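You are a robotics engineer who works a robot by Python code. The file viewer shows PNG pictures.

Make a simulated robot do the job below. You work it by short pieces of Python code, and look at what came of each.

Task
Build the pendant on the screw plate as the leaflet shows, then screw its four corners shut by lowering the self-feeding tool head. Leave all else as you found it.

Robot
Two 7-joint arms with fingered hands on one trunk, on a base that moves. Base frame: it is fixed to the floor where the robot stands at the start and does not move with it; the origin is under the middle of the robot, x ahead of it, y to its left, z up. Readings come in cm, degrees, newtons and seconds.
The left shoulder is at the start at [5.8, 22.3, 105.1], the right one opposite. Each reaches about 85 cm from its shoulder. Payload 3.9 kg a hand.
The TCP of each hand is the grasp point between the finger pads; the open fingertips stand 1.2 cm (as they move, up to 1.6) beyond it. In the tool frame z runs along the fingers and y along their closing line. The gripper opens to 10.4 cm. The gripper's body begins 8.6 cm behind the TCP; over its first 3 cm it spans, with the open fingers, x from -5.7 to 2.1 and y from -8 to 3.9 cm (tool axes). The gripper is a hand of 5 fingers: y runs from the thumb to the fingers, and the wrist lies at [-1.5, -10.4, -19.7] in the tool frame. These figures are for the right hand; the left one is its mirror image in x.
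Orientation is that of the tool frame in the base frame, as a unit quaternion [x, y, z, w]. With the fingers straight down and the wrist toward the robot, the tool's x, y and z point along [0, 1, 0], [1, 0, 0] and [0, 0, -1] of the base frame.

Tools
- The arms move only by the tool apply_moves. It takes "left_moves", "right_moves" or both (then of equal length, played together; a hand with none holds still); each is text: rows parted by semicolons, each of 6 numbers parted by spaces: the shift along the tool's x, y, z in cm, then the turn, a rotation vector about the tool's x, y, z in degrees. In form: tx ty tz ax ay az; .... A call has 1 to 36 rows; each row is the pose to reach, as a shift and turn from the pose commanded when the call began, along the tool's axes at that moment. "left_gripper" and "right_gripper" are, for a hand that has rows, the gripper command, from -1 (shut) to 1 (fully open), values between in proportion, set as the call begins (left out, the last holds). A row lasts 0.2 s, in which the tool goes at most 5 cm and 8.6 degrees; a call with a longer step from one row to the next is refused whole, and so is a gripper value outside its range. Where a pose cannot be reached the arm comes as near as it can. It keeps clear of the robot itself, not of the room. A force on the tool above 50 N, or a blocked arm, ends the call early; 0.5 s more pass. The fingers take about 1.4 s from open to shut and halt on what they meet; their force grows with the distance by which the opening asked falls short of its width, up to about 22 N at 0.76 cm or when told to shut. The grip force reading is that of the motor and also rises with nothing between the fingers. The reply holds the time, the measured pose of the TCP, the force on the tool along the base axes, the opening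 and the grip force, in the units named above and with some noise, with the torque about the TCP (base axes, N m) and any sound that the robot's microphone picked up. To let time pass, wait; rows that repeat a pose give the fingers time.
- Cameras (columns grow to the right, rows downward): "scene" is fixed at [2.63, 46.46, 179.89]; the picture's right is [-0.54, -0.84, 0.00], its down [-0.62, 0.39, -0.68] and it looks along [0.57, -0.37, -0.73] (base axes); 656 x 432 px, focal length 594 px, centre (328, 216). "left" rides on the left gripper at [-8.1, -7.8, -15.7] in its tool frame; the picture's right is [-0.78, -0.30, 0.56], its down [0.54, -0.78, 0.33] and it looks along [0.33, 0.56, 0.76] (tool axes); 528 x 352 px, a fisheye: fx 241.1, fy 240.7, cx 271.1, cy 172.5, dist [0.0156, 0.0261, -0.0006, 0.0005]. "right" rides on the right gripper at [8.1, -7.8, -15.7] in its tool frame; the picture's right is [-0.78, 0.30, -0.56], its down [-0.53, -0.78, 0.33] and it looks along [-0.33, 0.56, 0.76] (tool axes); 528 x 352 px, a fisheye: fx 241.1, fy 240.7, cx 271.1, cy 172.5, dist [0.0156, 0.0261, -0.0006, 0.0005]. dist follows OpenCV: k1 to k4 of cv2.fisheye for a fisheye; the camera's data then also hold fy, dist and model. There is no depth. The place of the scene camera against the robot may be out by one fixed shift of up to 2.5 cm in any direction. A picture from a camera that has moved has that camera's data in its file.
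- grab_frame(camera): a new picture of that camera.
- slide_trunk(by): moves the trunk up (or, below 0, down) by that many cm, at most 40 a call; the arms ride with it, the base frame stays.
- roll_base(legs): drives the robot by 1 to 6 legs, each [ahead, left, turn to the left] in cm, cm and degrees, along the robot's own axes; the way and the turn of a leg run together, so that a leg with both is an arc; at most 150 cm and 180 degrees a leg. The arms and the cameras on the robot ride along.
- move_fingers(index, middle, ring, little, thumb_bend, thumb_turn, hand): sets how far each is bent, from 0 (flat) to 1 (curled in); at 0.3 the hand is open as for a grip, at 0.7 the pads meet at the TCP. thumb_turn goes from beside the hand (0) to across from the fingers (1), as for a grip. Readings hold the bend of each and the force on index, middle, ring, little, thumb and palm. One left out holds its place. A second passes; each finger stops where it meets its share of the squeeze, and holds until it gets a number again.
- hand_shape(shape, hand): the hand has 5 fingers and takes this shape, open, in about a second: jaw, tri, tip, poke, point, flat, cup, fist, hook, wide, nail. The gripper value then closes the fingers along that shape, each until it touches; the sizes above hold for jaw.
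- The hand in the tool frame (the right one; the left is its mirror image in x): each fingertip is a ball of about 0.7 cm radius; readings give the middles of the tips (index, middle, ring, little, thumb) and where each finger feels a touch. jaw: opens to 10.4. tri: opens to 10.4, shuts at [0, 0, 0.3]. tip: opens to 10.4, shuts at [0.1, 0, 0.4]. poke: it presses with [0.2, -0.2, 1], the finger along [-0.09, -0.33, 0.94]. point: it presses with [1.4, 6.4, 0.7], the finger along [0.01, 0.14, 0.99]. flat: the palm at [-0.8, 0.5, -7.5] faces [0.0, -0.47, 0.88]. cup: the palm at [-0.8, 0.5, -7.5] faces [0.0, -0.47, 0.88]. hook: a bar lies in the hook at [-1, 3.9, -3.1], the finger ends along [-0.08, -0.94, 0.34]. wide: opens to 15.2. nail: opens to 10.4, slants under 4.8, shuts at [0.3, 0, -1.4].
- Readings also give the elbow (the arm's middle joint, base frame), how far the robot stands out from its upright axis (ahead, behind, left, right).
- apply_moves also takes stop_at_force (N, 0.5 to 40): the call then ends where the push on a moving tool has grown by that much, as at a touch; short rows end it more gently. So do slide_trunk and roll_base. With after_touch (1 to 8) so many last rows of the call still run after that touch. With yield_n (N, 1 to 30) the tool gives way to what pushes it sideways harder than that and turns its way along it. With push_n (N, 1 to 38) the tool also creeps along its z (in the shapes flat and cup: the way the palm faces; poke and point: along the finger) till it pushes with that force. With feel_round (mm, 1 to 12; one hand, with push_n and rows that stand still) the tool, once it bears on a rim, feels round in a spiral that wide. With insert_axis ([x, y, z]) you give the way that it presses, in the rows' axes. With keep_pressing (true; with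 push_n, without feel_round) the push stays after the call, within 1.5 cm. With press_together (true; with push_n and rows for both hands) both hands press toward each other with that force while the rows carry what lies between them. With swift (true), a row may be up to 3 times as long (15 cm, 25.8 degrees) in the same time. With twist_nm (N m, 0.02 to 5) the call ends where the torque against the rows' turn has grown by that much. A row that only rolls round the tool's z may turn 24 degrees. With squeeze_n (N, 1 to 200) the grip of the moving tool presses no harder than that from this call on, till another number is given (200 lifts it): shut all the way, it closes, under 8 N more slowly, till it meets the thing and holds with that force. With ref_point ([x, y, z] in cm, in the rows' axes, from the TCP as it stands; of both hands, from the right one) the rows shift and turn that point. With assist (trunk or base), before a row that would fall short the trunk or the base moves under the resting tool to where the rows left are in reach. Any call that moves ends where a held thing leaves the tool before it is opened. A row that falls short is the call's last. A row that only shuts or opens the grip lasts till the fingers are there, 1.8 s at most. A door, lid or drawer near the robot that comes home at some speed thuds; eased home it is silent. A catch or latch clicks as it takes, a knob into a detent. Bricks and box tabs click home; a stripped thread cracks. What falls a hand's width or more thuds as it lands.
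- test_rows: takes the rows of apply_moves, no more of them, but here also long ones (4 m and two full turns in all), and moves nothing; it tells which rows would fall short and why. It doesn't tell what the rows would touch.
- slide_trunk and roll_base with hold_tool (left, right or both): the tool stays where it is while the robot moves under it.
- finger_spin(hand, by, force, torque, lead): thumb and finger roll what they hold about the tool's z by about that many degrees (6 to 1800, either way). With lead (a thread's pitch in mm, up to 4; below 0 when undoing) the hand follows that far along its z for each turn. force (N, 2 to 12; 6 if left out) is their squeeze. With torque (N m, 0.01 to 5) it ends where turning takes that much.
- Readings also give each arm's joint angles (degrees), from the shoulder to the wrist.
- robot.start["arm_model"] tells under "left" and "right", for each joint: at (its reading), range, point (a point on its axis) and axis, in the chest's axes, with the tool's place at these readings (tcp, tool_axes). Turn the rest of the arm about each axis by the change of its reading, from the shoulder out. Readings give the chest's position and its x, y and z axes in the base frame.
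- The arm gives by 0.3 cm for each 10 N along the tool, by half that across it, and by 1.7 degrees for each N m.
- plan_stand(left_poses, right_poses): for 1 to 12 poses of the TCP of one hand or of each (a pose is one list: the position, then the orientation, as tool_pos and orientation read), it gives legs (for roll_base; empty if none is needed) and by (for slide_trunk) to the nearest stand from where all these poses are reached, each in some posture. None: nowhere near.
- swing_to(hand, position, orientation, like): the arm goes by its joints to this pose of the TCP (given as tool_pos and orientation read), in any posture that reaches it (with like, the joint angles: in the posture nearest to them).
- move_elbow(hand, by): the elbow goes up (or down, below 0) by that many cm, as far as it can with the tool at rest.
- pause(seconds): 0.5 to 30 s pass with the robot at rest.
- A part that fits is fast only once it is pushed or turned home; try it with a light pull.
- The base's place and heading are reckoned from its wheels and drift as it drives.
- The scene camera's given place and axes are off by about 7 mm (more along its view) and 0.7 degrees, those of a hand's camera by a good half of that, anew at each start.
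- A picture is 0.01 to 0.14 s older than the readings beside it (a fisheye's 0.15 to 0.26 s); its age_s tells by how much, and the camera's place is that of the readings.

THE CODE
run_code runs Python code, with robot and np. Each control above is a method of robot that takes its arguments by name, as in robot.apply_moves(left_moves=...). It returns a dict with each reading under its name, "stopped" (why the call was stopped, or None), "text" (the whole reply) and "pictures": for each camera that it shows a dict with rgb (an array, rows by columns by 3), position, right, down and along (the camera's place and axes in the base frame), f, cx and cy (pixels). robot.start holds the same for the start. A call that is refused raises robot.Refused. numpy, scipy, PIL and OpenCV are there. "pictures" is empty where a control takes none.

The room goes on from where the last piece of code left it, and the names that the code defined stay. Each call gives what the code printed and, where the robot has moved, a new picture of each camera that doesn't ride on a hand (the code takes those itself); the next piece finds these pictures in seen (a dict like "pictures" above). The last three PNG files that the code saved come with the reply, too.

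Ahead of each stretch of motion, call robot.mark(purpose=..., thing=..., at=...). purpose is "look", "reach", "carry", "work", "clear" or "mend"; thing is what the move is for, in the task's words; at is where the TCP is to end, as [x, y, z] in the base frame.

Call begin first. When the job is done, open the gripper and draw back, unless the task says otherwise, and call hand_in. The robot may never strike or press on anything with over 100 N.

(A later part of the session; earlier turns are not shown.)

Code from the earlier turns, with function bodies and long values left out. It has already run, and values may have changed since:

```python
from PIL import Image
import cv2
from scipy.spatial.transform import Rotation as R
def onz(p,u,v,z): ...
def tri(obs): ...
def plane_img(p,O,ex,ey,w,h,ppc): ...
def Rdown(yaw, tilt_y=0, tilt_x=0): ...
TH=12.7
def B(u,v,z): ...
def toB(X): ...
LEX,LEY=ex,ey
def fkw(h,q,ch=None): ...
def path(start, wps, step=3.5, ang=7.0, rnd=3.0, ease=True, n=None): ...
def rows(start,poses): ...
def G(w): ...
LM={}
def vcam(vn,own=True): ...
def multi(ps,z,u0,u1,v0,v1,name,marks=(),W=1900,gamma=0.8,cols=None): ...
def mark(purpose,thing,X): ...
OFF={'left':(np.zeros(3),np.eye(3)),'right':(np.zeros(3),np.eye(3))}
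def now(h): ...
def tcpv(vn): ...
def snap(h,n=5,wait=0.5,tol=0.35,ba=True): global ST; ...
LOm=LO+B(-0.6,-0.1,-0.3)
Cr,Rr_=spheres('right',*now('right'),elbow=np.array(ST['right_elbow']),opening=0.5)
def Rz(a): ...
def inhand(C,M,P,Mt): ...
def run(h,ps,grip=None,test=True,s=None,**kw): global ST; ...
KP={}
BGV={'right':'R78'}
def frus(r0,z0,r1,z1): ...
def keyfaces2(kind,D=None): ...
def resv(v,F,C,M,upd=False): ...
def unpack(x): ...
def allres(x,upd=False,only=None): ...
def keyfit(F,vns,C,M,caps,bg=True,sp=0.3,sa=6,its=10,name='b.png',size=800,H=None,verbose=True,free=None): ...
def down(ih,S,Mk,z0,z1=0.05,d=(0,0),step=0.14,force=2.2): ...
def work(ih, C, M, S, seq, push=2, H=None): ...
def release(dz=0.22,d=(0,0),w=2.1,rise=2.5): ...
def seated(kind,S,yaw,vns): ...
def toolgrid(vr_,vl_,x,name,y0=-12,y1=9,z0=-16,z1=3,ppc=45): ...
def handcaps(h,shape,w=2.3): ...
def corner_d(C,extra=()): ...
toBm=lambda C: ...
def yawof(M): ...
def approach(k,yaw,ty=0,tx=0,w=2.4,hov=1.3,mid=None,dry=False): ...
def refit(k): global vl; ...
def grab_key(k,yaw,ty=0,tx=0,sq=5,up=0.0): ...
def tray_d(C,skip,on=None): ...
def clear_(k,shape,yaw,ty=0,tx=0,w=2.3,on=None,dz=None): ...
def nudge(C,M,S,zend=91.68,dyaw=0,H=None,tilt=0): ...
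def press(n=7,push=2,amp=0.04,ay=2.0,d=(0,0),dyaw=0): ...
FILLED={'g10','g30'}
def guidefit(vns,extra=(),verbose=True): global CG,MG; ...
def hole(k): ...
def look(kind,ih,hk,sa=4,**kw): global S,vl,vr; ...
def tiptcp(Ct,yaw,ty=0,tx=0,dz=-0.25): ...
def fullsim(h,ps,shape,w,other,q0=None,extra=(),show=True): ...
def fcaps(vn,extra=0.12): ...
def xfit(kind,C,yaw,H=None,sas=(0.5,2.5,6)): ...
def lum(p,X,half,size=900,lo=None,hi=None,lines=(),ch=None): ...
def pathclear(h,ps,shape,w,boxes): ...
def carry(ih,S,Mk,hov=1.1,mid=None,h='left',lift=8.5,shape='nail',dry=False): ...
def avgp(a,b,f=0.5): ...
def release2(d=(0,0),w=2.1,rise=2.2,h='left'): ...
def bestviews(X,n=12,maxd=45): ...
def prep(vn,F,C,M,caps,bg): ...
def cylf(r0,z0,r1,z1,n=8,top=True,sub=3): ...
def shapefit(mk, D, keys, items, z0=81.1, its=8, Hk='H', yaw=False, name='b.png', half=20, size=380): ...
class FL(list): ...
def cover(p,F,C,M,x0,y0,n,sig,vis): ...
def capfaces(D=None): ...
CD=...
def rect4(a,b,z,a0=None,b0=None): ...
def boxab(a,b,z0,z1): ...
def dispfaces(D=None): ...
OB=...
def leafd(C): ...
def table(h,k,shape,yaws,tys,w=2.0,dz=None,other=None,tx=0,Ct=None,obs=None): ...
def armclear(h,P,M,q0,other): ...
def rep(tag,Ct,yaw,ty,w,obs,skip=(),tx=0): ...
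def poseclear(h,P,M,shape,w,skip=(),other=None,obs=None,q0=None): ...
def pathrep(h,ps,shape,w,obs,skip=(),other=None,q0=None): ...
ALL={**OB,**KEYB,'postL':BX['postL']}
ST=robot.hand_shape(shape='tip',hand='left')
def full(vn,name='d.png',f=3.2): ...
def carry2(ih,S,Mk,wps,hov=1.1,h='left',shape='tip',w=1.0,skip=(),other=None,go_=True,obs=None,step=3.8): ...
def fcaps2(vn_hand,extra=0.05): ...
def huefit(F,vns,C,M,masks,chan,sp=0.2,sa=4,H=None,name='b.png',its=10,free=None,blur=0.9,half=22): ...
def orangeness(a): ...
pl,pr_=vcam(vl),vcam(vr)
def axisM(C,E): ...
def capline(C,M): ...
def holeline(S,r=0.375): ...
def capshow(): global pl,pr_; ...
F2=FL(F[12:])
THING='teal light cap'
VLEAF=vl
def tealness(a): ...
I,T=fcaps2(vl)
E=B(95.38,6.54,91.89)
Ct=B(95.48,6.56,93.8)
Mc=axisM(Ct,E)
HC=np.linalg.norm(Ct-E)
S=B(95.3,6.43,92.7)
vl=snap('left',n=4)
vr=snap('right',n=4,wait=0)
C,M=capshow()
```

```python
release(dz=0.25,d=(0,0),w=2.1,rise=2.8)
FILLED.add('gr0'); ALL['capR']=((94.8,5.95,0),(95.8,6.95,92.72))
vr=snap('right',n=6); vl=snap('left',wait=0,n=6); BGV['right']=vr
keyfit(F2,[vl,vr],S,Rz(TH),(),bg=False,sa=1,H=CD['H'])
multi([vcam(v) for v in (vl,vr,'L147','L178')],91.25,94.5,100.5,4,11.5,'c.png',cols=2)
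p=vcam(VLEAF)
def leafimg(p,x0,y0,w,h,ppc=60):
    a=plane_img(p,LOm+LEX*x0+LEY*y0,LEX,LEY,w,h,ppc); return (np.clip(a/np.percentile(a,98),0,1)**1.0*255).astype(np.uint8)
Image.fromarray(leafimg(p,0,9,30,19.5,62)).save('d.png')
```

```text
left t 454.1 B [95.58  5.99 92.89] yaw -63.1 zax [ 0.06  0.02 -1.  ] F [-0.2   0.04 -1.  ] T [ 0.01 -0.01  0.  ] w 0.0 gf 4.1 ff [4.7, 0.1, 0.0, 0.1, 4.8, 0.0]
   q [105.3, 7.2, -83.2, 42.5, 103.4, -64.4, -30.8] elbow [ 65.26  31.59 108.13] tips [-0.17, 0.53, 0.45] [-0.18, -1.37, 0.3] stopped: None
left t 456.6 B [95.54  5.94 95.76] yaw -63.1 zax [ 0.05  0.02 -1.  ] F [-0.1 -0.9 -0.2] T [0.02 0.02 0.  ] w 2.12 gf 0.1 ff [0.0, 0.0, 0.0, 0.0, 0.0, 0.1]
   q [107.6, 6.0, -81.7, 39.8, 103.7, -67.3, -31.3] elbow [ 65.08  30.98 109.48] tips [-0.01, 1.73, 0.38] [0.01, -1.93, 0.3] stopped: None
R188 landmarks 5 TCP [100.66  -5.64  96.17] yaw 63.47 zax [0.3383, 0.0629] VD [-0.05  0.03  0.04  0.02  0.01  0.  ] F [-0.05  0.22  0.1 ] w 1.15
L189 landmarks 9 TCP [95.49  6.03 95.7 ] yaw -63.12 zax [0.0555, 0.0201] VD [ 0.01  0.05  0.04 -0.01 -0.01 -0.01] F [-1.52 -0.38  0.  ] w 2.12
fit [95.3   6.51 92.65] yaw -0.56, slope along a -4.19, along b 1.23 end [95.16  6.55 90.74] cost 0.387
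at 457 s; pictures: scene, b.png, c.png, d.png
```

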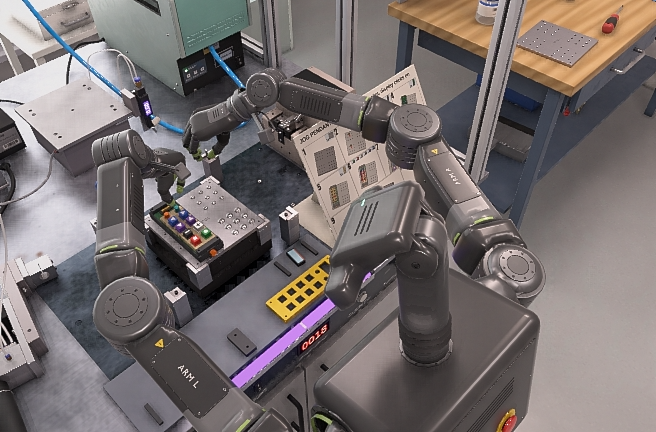

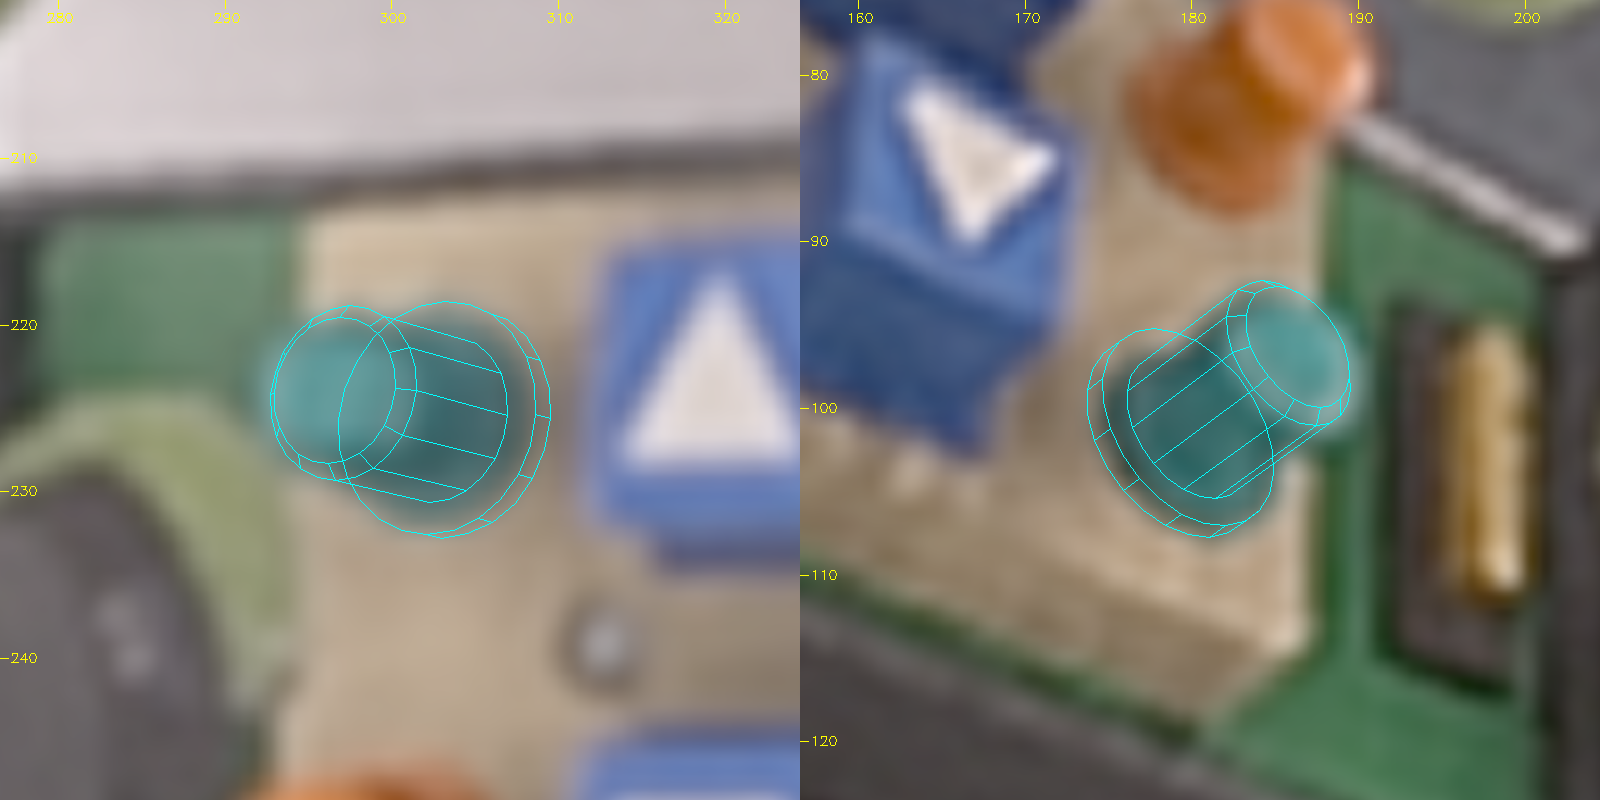

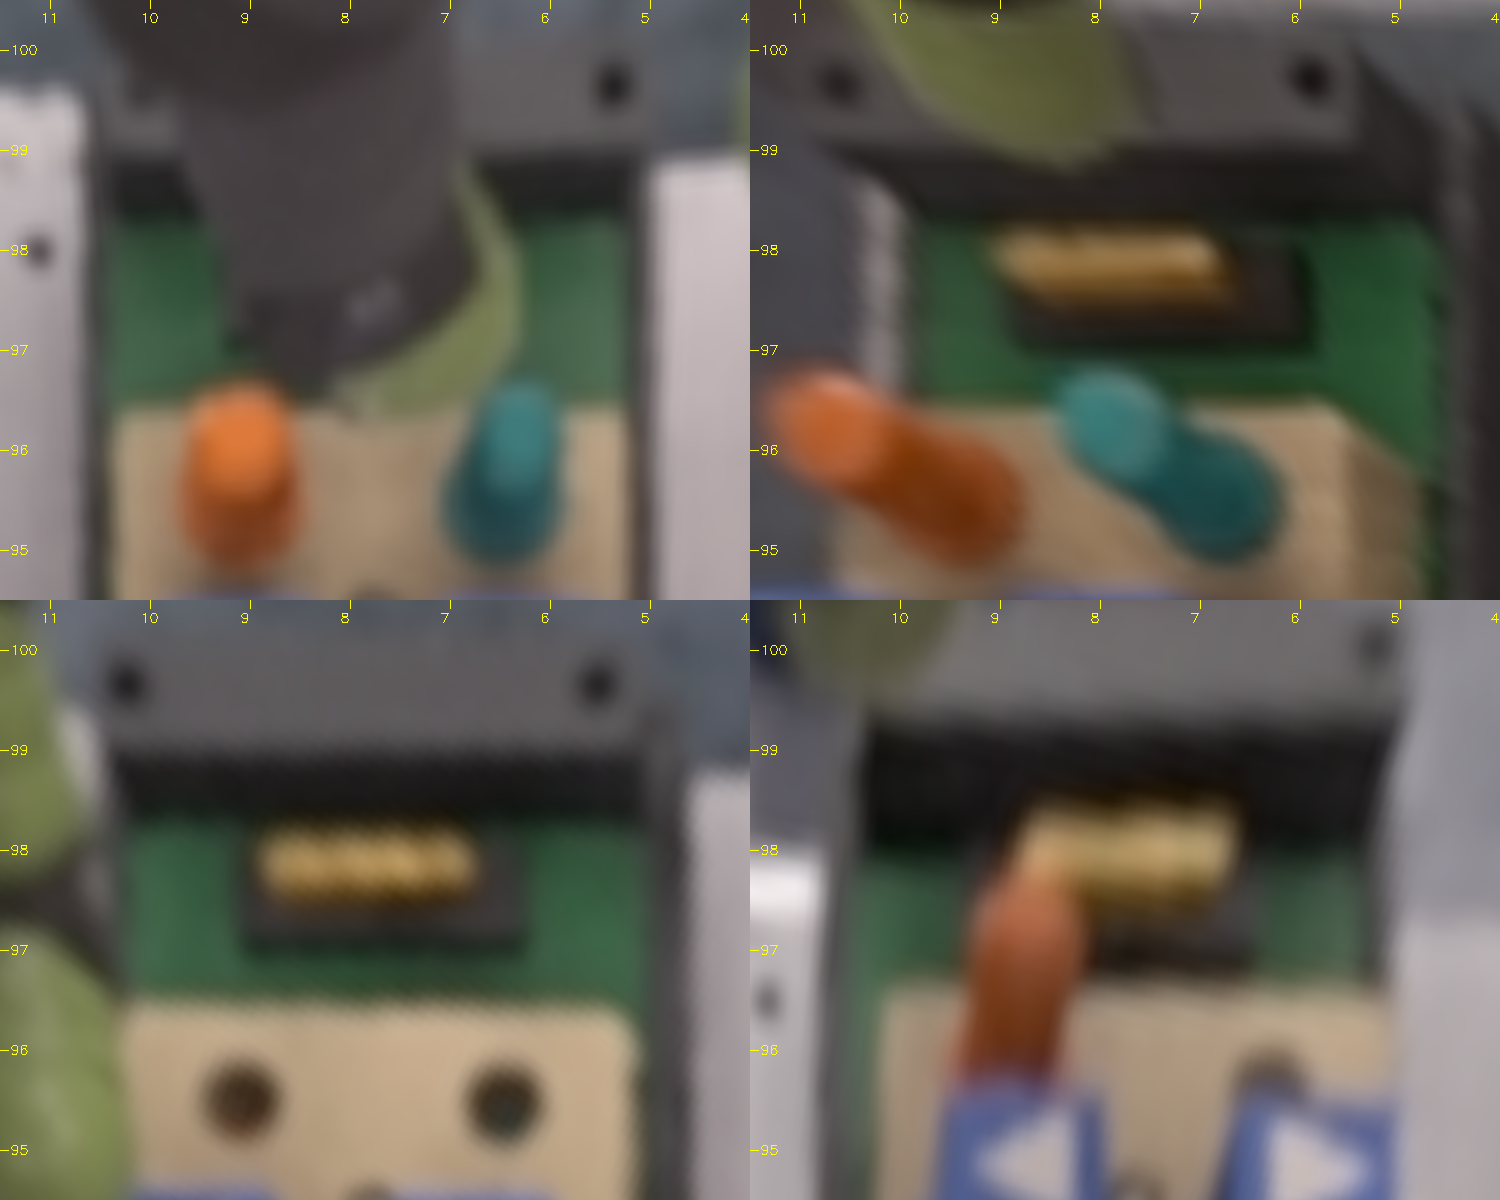

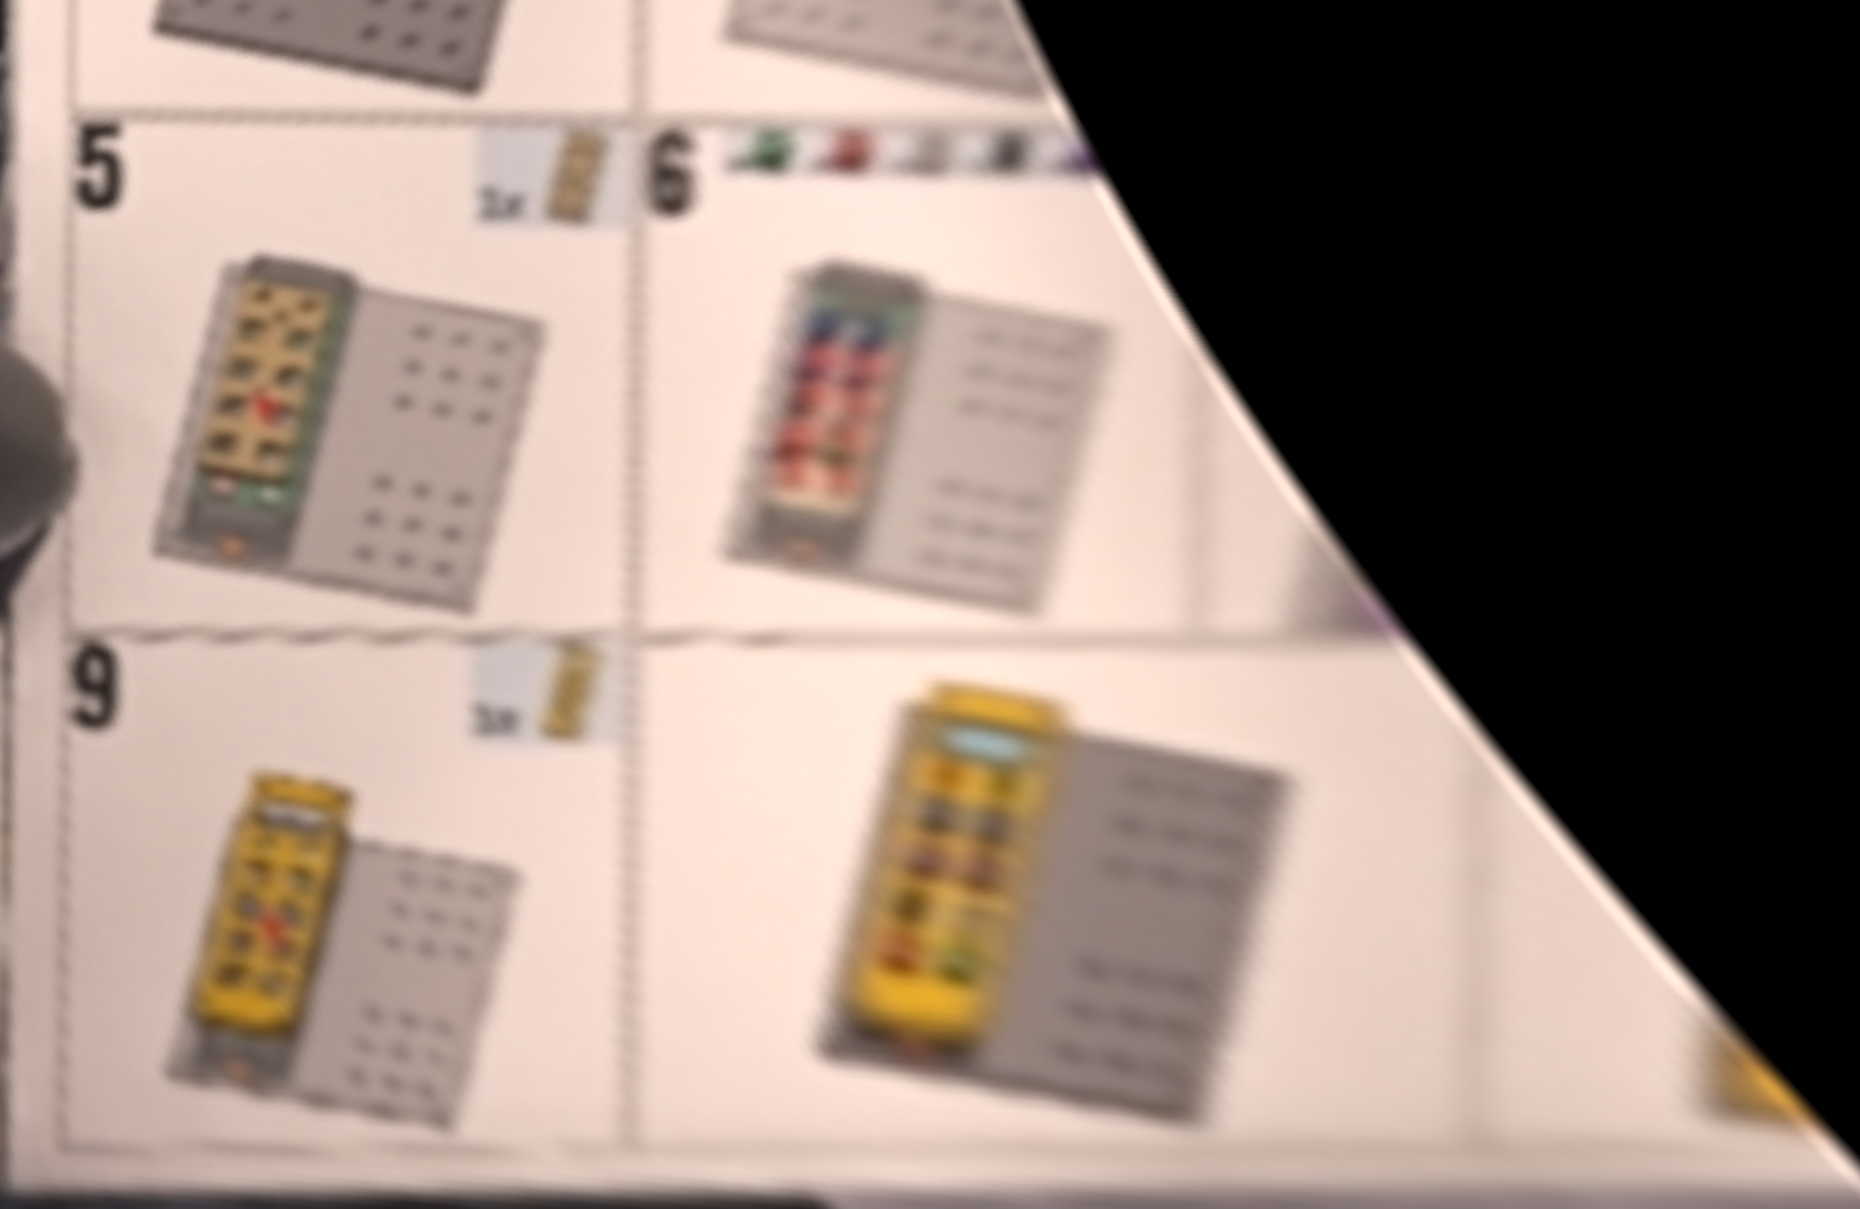

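```python
for k in LM:
    if k.startswith(('cs','cov','Hhs')): print(k,np.round(toB(LM[k]['X']),2),LM[k]['size'])
cn=['cs00','cs01','cs10','cs11','cs20','cs21','cs30','cs31']
X=np.array([LM[k]['X'] for k in cn]); Xc=np.array([LM[k]['X'] for k in ('covA','covB','covC','covD')])
far=np.array([LM[k]['X'] for k in ('covR1','covR2')]).mean(0)-X.mean(0); yaw=np.degrees(np.arctan2(far[1],far[0])); print('cover yaw',yaw-TH,'centre',toB(Xc.mean(0)))
CCOV=Xc.mean(0); MCOV=Rz(yaw)
print({k:np.round(MCOV.T@(LM[k]['X']-CCOV),2).tolist() for k in LM if k.startswith(('cs','cov'))})
def partimg(p,C,M,z,a0,a1,b0,b1,ppc=110,gamma=0.8):
    a=plane_img(p,C+M@[a1,b1,z],-M[:,1],-M[:,0],b1-b0,a1-a0,ppc); a=(np.clip(a/255,0,1)**gamma*255).astype(np.uint8).copy()
    for t in np.arange(np.ceil(a0*2)/2,a1,0.5): y=int((a1-t)*ppc); cv2.line(a,(0,y),(10,y),(255,0,0),1); cv2.putText(a,'%.1f'%t,(12,y+4),0,0.4,(255,0,0),1)
    for t in np.arange(np.ceil(b0),b1,1): x=int((b1-t)*ppc); cv2.line(a,(x,0),(x,10),(255,0,0),1); cv2.putText(a,'%d'%t,(x-5,22),0,0.4,(255,0,0),1)
    return a
Image.fromarray(np.vstack([np.hstack([partimg(vcam(v),CCOV,MCOV,0,2.5,9.3,-3.6,3.6,88) for v in vs]) for vs in (('L179','L180','L166'),('L48','L112','L20'))])).save('b.png')
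```

```text
cs00 [68.32  2.32 82.36] 1.45
cs01 [65.72  2.35 82.36] 1.45
cs10 [68.3  -0.18 82.37] 1.45
cs11 [65.7  -0.16 82.36] 1.45
cs20 [68.28 -2.68 82.36] 1.45
cs21 [65.67 -2.66 82.36] 1.45
cs30 [68.26 -5.19 82.36] 1.45
cs31 [65.66 -5.16 82.36] 1.45
covA [69.34  4.52 82.38] 0.33
covB [64.74  4.56 82.38] 0.33
covC [ 69.2  -11.49  82.4 ] 0.33
covD [ 64.6  -11.45  82.39] 0.33
covR1 [68.24 -7.49 82.37] 0.75
covR2 [65.63 -7.46 82.37] 0.75
HhsFL [99.29  5.46 91.69] 0.3
HhsNL [99.26 10.04 91.7 ] 0.3
HhsFR [83.29  5.43 91.69] 0.3
HhsNR [83.28 10.03 91.69] 0.3
cover yaw -90.50687683950777 centre [66.97 -3.46 82.39]
{'cs00': [-5.8, 1.3, -0.03], 'cs01': [-5.8, -1.3, -0.03], 'cs10': [-3.3, 1.3, -0.02], 'cs11': [-3.3, -1.3, -0.03], 'cs20': [-0.79, 1.3, -0.03], 'cs21': [-0.79, -1.3, -0.03], 'cs30': [1.71, 1.3, -0.03], 'cs31': [1.71, -1.3, -0.03], 'covA': [-8.0, 2.3, -0.0], 'covB': [-8.01, -2.3, -0.01], 'covC': [8.0, 2.3, 0.01], 'covD': [8.0, -2.3, 0.0], 'covR1': [4.01, 1.3, -0.01], 'covR2': [4.01, -1.3, -0.01]}
at 457 s; pictures: b.png
```

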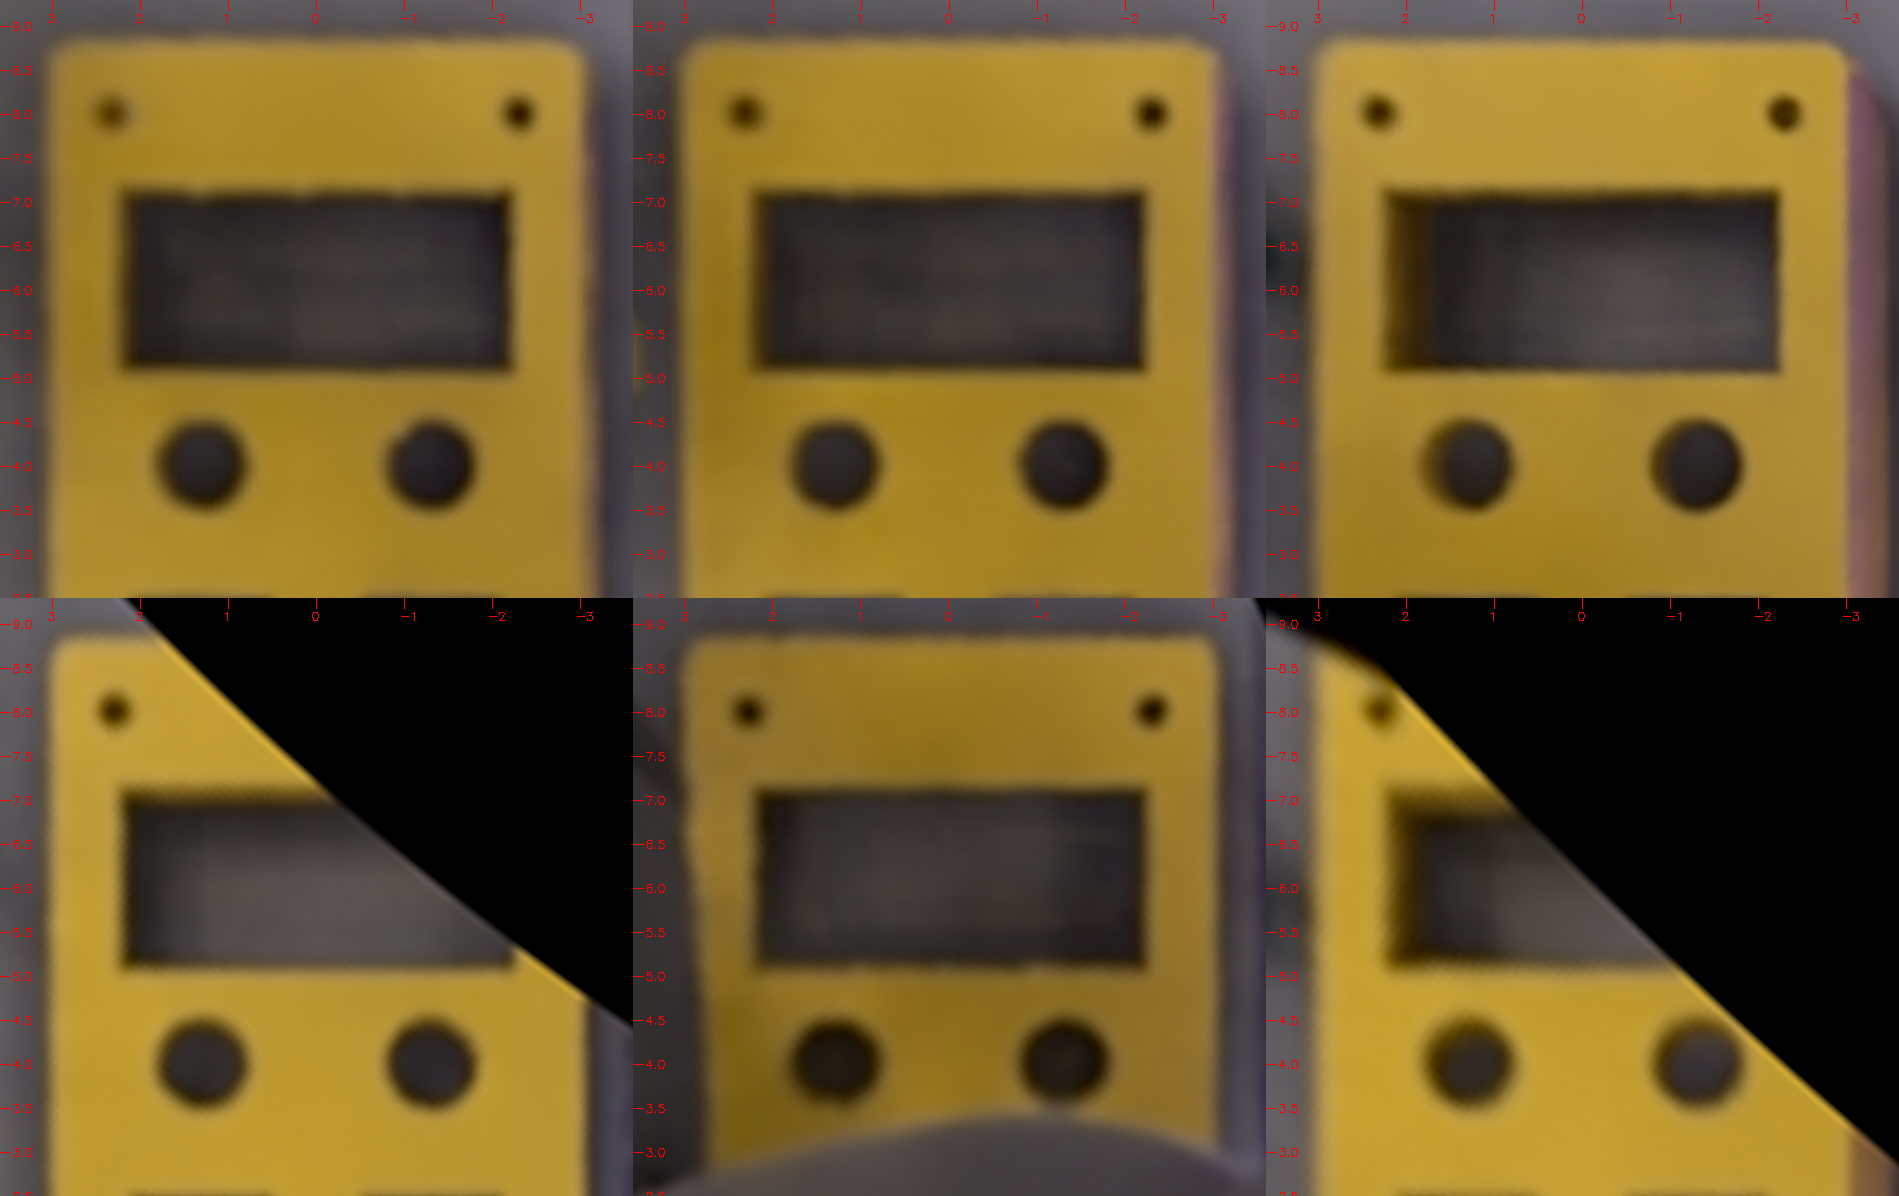

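```python
NW=84
DD=dict(a=1.0,b=2.2,H=1.0,t=0.98,sb=1.95,sa=0.8,s0=-0.75,s1=-0.98)
c=toB(KP['disp'][0])
DD,Ps=shapefit(dispfaces,DD,['H','t','sb','sa','s0'],[[c[0],c[1]-0.04,np.radians(83.4),['L48','L20','L166','L168','L169','L153','L165','L120']]],yaw=True,name='c.png',half=34,size=470,its=9)
KP['disp']=Ps[0]; NW=48
OB['disp']=ALL['disp']=((-1.0,-2.2,-1),(1.0,2.2,0),*KP['disp'])
print('shoulder',toB(fkw('left',np.array(ST['left_joint angles']))[2][1]))
gp=np.array([0,-0.05,0.33])
for shape in ('tip',):
  for ty in (-10,0,5,10,15,20):
    M=Rdown(TH-6.6,ty,0); P=KP['disp'][0]-[0,0,0.15]-M@gp; d=poseclear('left',P,M,shape,5.2,skip=('disp',),other=(Cr,Rr_),obs=OB); q,e,ao=armclear('left',P,M,[108,5,-97,95,60,-80,80],(Cr,Rr_))
    M2=Rdown(TH-90,ty,0); P2=B(97.38,7.73,92.6)-M2@gp; q2,e2,ao2=armclear('left',P2,M2,ST['left_joint angles'],(Cr,Rr_)); d2=poseclear('left',P2,M2,shape,4.2,other=(Cr,Rr_),obs={k:ALL[k] for k in ('capL','capR','wall','k00','k01')})
    print(ty,{k:round(v,2) for k,v in sorted(d.items(),key=lambda a:a[1])[:4]},'other %.1f %.1f'%(d['other'],ao),np.round(q).astype(int),'| place',np.round(q2).astype(int),round(e2,2),{k:round(v,2) for k,v in sorted(d2.items(),key=lambda a:a[1])[:2]},round(d2['other'],1))
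```

```text
{'a': 1.0, 'b': 2.2, 'H': 0.988, 't': 0.949, 'sb': 1.931, 'sa': 0.783, 's0': -0.761, 's1': -0.98} ['[74.69 -7.33 82.09] yaw 83.43, slope along a 0.00, along b 0.00'] 0.15968106006962218
shoulder [ 32.73  29.58 104.96]
-10 {'tray': -0.01, 'postR': 0.15, 'cover': 0.29, 'fixt': 1.13} other 8.8 14.2 [100   3 -97  97  51 -76  99] | place [105  -3 -74  12 113 -84 -69] 5.24 {'wall': 0.73, 'capL': 0.93} 4.4
0 {'postR': -0.58, 'tray': -0.01, 'cover': 0.28, 'fixt': 1.67} other 7.5 12.3 [103  -4 -98  92  56 -82  94] | place [105  -2 -75  16 111 -80 -71] 3.08 {'wall': 0.73, 'capL': 0.93} 4.5
5 {'postR': -0.93, 'tray': -0.01, 'cover': 0.27, 'fixt': 1.81} other 7.2 10.7 [104  -7 -99  88  57 -85  92] | place [105  -5 -75  11 111 -80 -76] 1.84 {'wall': 0.74, 'capL': 0.93} 4.6
10 {'postR': -1.13, 'tray': -0.01, 'cover': 0.26, 'fixt': 1.92} other 7.3 9.3 [ 105  -10 -101   85   59  -88   89] | place [106  -7 -75   7 110 -79 -80] 0.67 {'wall': 0.74, 'capL': 0.92} 4.7
15 {'postR': -1.1, 'tray': -0.01, 'cover': 0.25, 'fixt': 2.01} other 7.7 7.9 [ 106  -14 -102   81   60  -91   86] | place [104   1 -76  25 108 -73 -74] 0.01 {'wall': 0.74, 'capL': 0.92} 4.8
20 {'postR': -1.06, 'tray': -0.01, 'cover': 0.24, 'fixt': 2.1} other 6.8 6.8 [ 107  -17 -103   78   62  -93   83] | place [103   8 -77  39 106 -66 -68] 0.01 {'wall': 0.74, 'capL': 0.92} 4.9
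at 457 s; pictures: c.png
```

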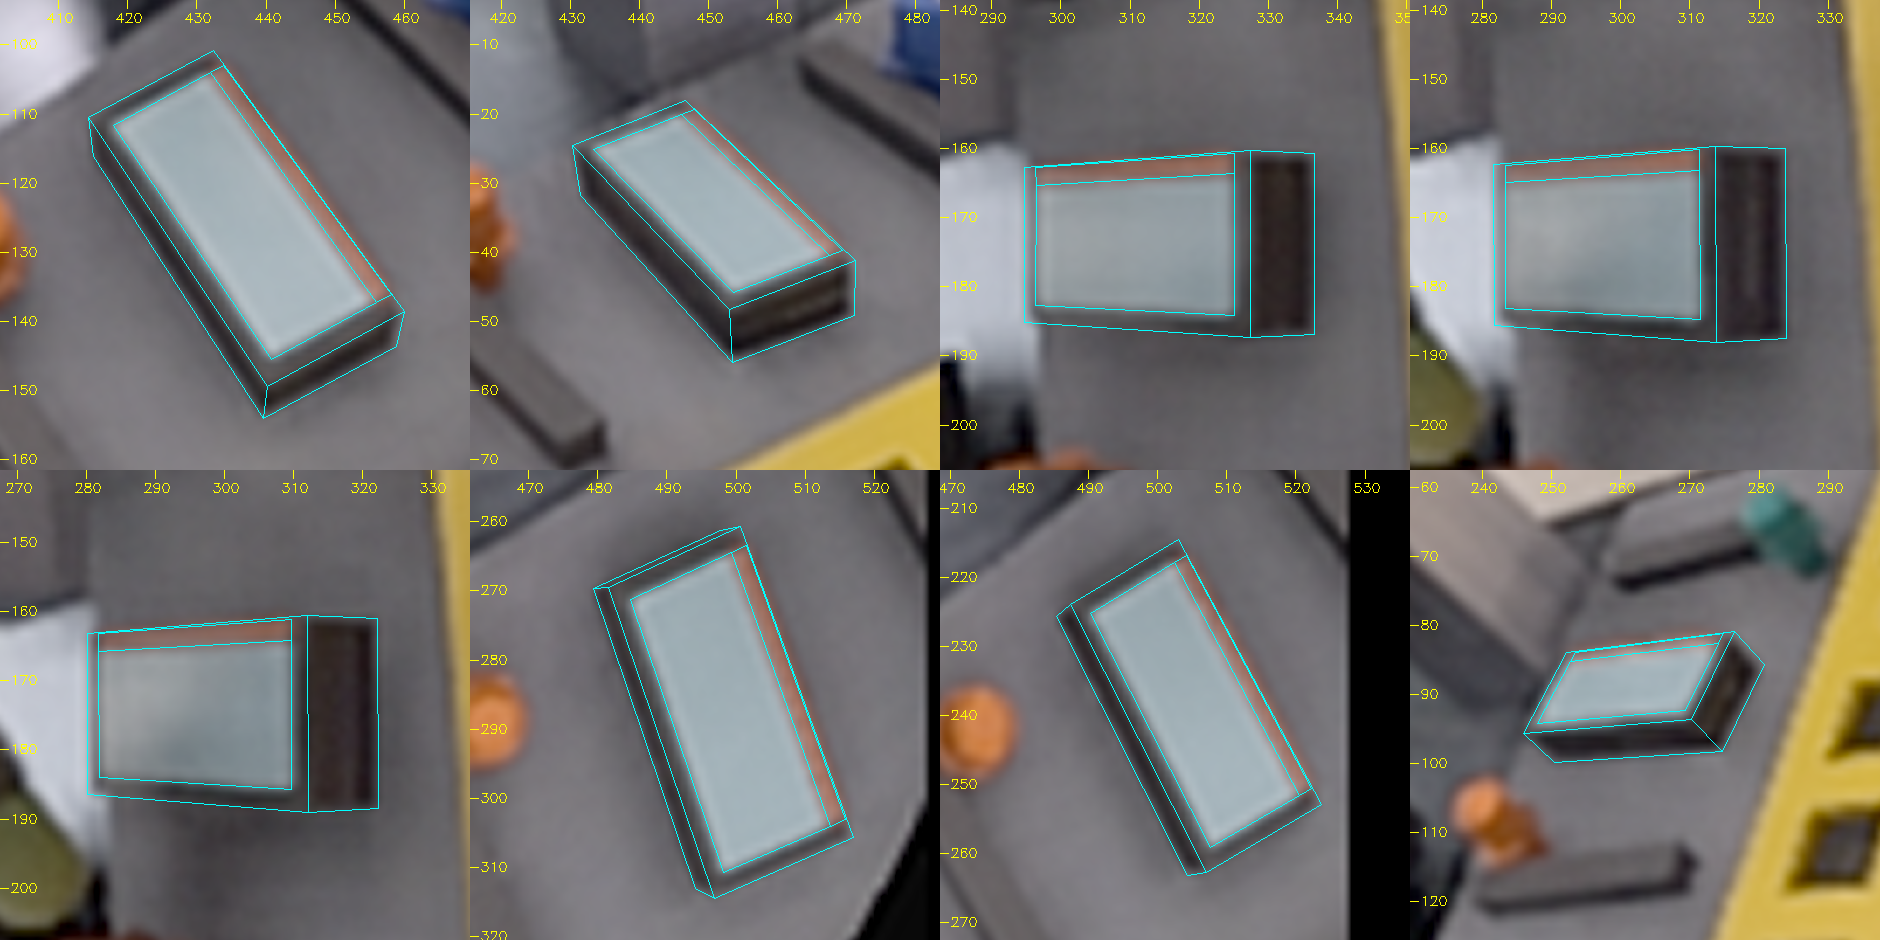

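```python
print(ST['chest position'],ST['chest axes'],ST['trunk travel left (down, up)'],ST['stands out'],ST['robot x, y, heading'])
def pose7(P,M,h='left'):
    Pr=P-OFF[h][0]; Mr=OFF[h][1].T@M; return [float(a) for a in np.r_[Pr,R.from_matrix(Mr).as_quat()]]
s=now('left')
for ty in (-10,0,8):
    M2=Rdown(TH-90,ty,0); P2=B(97.38,7.73,93.5)-M2@gp
    print(ty,robot.test_rows(left_moves=rows(s,[(P2,M2)]))['text'])
    print(robot.plan_stand(left_poses=[pose7(P2,M2)]))
print(robot.start['arm_model'].keys())
print([k for k in robot.start.keys()])
```

```text
[26.55, 13.58, 105.54] [[0.9619, 0.211, -0.1739], [-0.2142, 0.9768, 0.0007], [0.1701, 0.0366, 0.9848]] [-17.2, 22.0] [79.2, 42.3, 30.9, 41.6] [23.97, 12.88, 12.1]
-10 left hand would fall short: row 1 (row 1: the arm is stretched; short by 2.4 cm and 23.0 degrees; no clear posture reaches the last pose from here; it does with the base 20.0 cm ahead and 0.0 to the left; with assist the robot looks for a place from which the rows are in reach)
left fingertips at the last pose, as now bent (base frame): [[93.7, 27.2, 93.4], [95.0, 29.7, 98.3], [96.6, 30.4, 98.9], [97.8, 30.8, 99.3], [92.9, 30.8, 93.5]]
{'stopped': None, 'text': 'legs: [[0.0, 0.0, -60.0]]\nby: 0.0', 'legs': [[0.0, 0.0, -60.0]], 'by': 0.0, 'pictures': {}}
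0 left hand would fall short: row 1 (row 1: the arm is stretched; short by 2.0 cm and 17.0 degrees; no clear posture reaches the last pose from here; it does with the base 10.0 cm ahead and 0.0 to the left; it does with the tool turned by [7.0, -29.0, 0.0] degrees about the base axes; with assist the robot looks for a place from which the rows are in reach)
left fingertips at the last pose, as now bent (base frame): [[93.8, 27.2, 93.4], [94.1, 29.5, 98.5], [95.6, 30.2, 99.4], [96.8, 30.5, 100.1], [92.9, 30.8, 93.5]]
{'stopped': None, 'text': 'legs: [[0.0, 0.0, -60.0]]\nby: 0.0', 'legs': [[0.0, 0.0, -60.0]], 'by': 0.0, 'pictures': {}}
8 left hand would fall short: row 1 (row 1: the arm is stretched; short by 1.2 cm and 10.0 degrees; the last pose is in reach with the trunk moved by -10.0 cm; with assist the robot looks for a place from which the rows are in reach)
left fingertips at the last pose, as now bent (base frame): [[93.8, 27.2, 93.4], [93.4, 29.3, 98.6], [94.8, 30.0, 99.7], [95.9, 30.3, 100.5], [92.9, 30.8, 93.5]]
{'stopped': None, 'text': 'legs: [[0.0, 0.0, -60.0]]\nby: 0.0', 'legs': [[0.0, 0.0, -60.0]], 'by': 0.0, 'pictures': {}}
dict_keys(['left', 'right'])
['stopped', 'text', 'time', 'left_tool_pos', 'left_orientation', 'left_contact_force', 'left_ft_torque', 'left_grip_width', 'left_grasp_force', 'left_shape', 'left_bend', 'left_finger forces', 'left_fingertips', 'left_joint angles', 'left_elbow', 'right_tool_pos', 'right_orientation', 'right_contact_force', 'right_ft_torque', 'right_grip_width', 'right_grasp_force', 'right_shape', 'right_bend', 'right_finger forces', 'right_fingertips', 'right_joint angles', 'right_elbow', 'trunk travel left (down, up)', 'robot x, y, heading', 'stands out', 'chest position', 'chest axes', 'pictures', 'arm_model']
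at 457 s; pictures: scene
```

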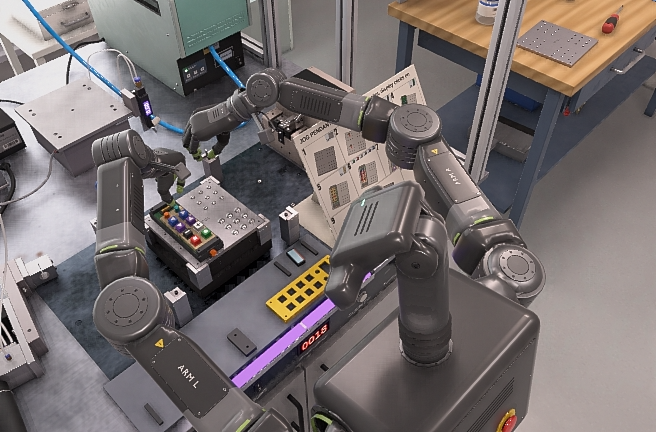

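```python
GD=np.array([0,-0.05,0.35])
OB['holder']=ALL['holder']=((64,12.9,0),(70,15.5,82.15))
def show(d,n=4): return {k:round(v,2) for k,v in sorted(d.items(),key=lambda a:a[1])[:n]}
for ty in (-12,-16,-20):
    M=Rdown(TH-6.6,ty,0); P=KP['disp'][0]-[0,0,0.2]-M@GD
    print('pick',ty,show(poseclear('left',P,M,'tip',5.2,skip=('disp',),other=(Cr,Rr_),obs=OB),6))
for u,v,yaw in ((74,1,-6.6),(74,2,-20),(73.8,2,-30),(73.3,2,-45),(73,3,-70),(72.6,3,-90)):
    o=[]
    for ty in (-16,24):
        M=Rdown(TH+yaw,ty,0); P=B(u,v,81.9)-M@GD
        o.append(show(poseclear('left',P,M,'tip',5.2,skip=('disp','tray'),other=(Cr,Rr_),obs=OB),3))
    print(u,v,yaw,o)
for ty in (22,25,28):
    M2=Rdown(TH-90,ty,0); P2=B(97.38,7.73,92.6)-M2@GD; print(ty,armclear('left',P2,M2,ST['left_joint angles'],(Cr,Rr_)), toB(P2+M2@[-8.1,-7.8,-15.7]))
```

```text
pick -12 {'tray': -0.04, 'postR': 0.22, 'cover': 0.29, 'fixt': 1.03, 'strip1': 2.45, 'strip2': 2.51}
pick -16 {'tray': -0.04, 'cover': 0.29, 'postR': 0.32, 'fixt': 0.84, 'strip1': 2.42, 'strip2': 2.51}
pick -20 {'tray': -0.04, 'cover': 0.29, 'postR': 0.42, 'fixt': 0.69, 'strip1': 2.36, 'strip2': 2.51}
74 1 -6.6 [{'cover': -0.36, 'fixt': 1.25, 'strip1': 2.71}, {'cover': -0.43, 'fixt': 1.55, 'strip1': 2.26}]
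74 2 -20 [{'cover': -0.15, 'fixt': 0.53, 'strip1': 2.95}, {'cover': -0.32, 'fixt': 2.25, 'strip1': 2.3}]
73.8 2 -30 [{'fixt': -0.1, 'cover': -0.06, 'strip1': 2.44}, {'cover': -0.32, 'strip1': 1.77, 'fixt': 2.74}]
73.3 2 -45 [{'fixt': -0.56, 'cover': 0.03, 'strip1': 1.78}, {'cover': -0.32, 'strip1': 1.23, 'fixt': 3.24}]
73 3 -70 [{'fixt': -0.94, 'cover': 1.25, 'strip1': 1.92}, {'cover': 1.03, 'strip1': 1.53, 'fixt': 3.99}]
72.6 3 -90 [{'fixt': -0.24, 'cover': 1.67, 'strip1': 1.72}, {'cover': 0.98, 'strip1': 1.61, 'fixt': 5.12}]
22 (array([102.17,   9.75, -77.86,  43.53, 104.41, -63.71, -67.03]), np.float64(0.007837788107603978), 17.165067515872277) [ 83.86  15.48 104.45]
25 (array([101.76,  12.19, -78.69,  49.  , 102.54, -60.25, -65.17]), np.float64(0.004168034087645319), 17.43142481748715) [ 83.26  15.48 103.72]
28 (array([101.45,  14.32, -79.61,  53.8 , 100.52, -56.87, -63.47]), np.float64(0.0026623130889133467), 17.713971985657004) [ 82.69  15.48 102.97]
at 457 s; pictures: none, as the robot has not moved
```

```python
THING='display'
Md=Rdown(TH-6.6,-18,0); Cd=KP['disp'][0]+KP['disp'][1]@[0.2,0,-0.17]; Pd=Cd-Md@GD
s=now('left'); ps=path(s,[(B(84,4,97),Rdown(TH-38,-6,0)),(Pd+B(-1.5,1.5,9.5),Md),(Pd+[0,0,1.5],Md)],step=4,ang=8,rnd=4)
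mn=pathrep('left',ps,'tip',5.3,ALL,('disp',),other=(Cr,Rr_))
assert min(v[0] for k,v in mn.items() if k!='ik')>0.3
mark('reach',THING,Pd); run('left',ps,s=s,grip=G(5.3))
vl=snap('left',n=5); print(ST['left_fingertips'])
NW=84; keyfit(dispfaces(),[vl],*KP['disp'],fcaps(vl),bg=False,free=[1,1,0,0,0,1],sp=0.15,name=None,H=1); NW=48
full(vl)
```

```text
12 {'ik': (np.float64(-0.02), 2), 'postR': (0.57, 11), 'fixt': (0.62, 11), 'cover': (0.87, 11), 'tray': (1.49, 11), 'k01': (1.91, 0), 'k11': (2.17, 0), 'k00': (2.28, 0), 'k21': (2.31, 1), 'k20': (2.34, 1), 'k10': (2.45, 1), 'k30': (2.62, 2), 'strip1': (2.71, 11), 'capL': (2.84, 0), 'k31': (2.87, 2), 'strip2': (3.11, 11), 'guide': (3.16, 0), 'capR': (3.17, 0)} [ 108    6 -104  102   54  -63  108]
left t 460.6 B [75.   -6.99 83.87] yaw -6.6 zax [-0.04 -0.31 -0.95] F [0.12 0.08 1.  ] T [-0.01  0.   -0.01] w 5.18 gf 0.1 ff [0.0, 0.1, 0.1, 0.0, 0.0, 0.0]
   q [108.8, 6.9, -102.9, 102.3, 54.8, -63.8, 108.2] elbow [ 65.35  31.34 108.87] tips [0.0, 3.31, 0.44] [-0.08, -3.53, 0.29] stopped: None
L190 landmarks 12 TCP [74.9  -7.01 83.84] yaw -6.57 zax [-0.0351, -0.308] VD [ 0.   -0.   -0.01 -0.    0.01  0.06] F [0.02 0.1  0.4 ] w 5.18
[[0.0, 3.31, 0.44], [0.97, -0.4, -4.75], [2.54, -0.74, -5.56], [3.66, -0.8, -6.2], [-0.08, -3.53, 0.29]]
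fit [74.65 -7.33 82.09] yaw 83.43, slope along a -0.10, along b 0.24 end [74.64 -7.33 81.09] cost 0.236
at 461 s; pictures: scene, d.png
```

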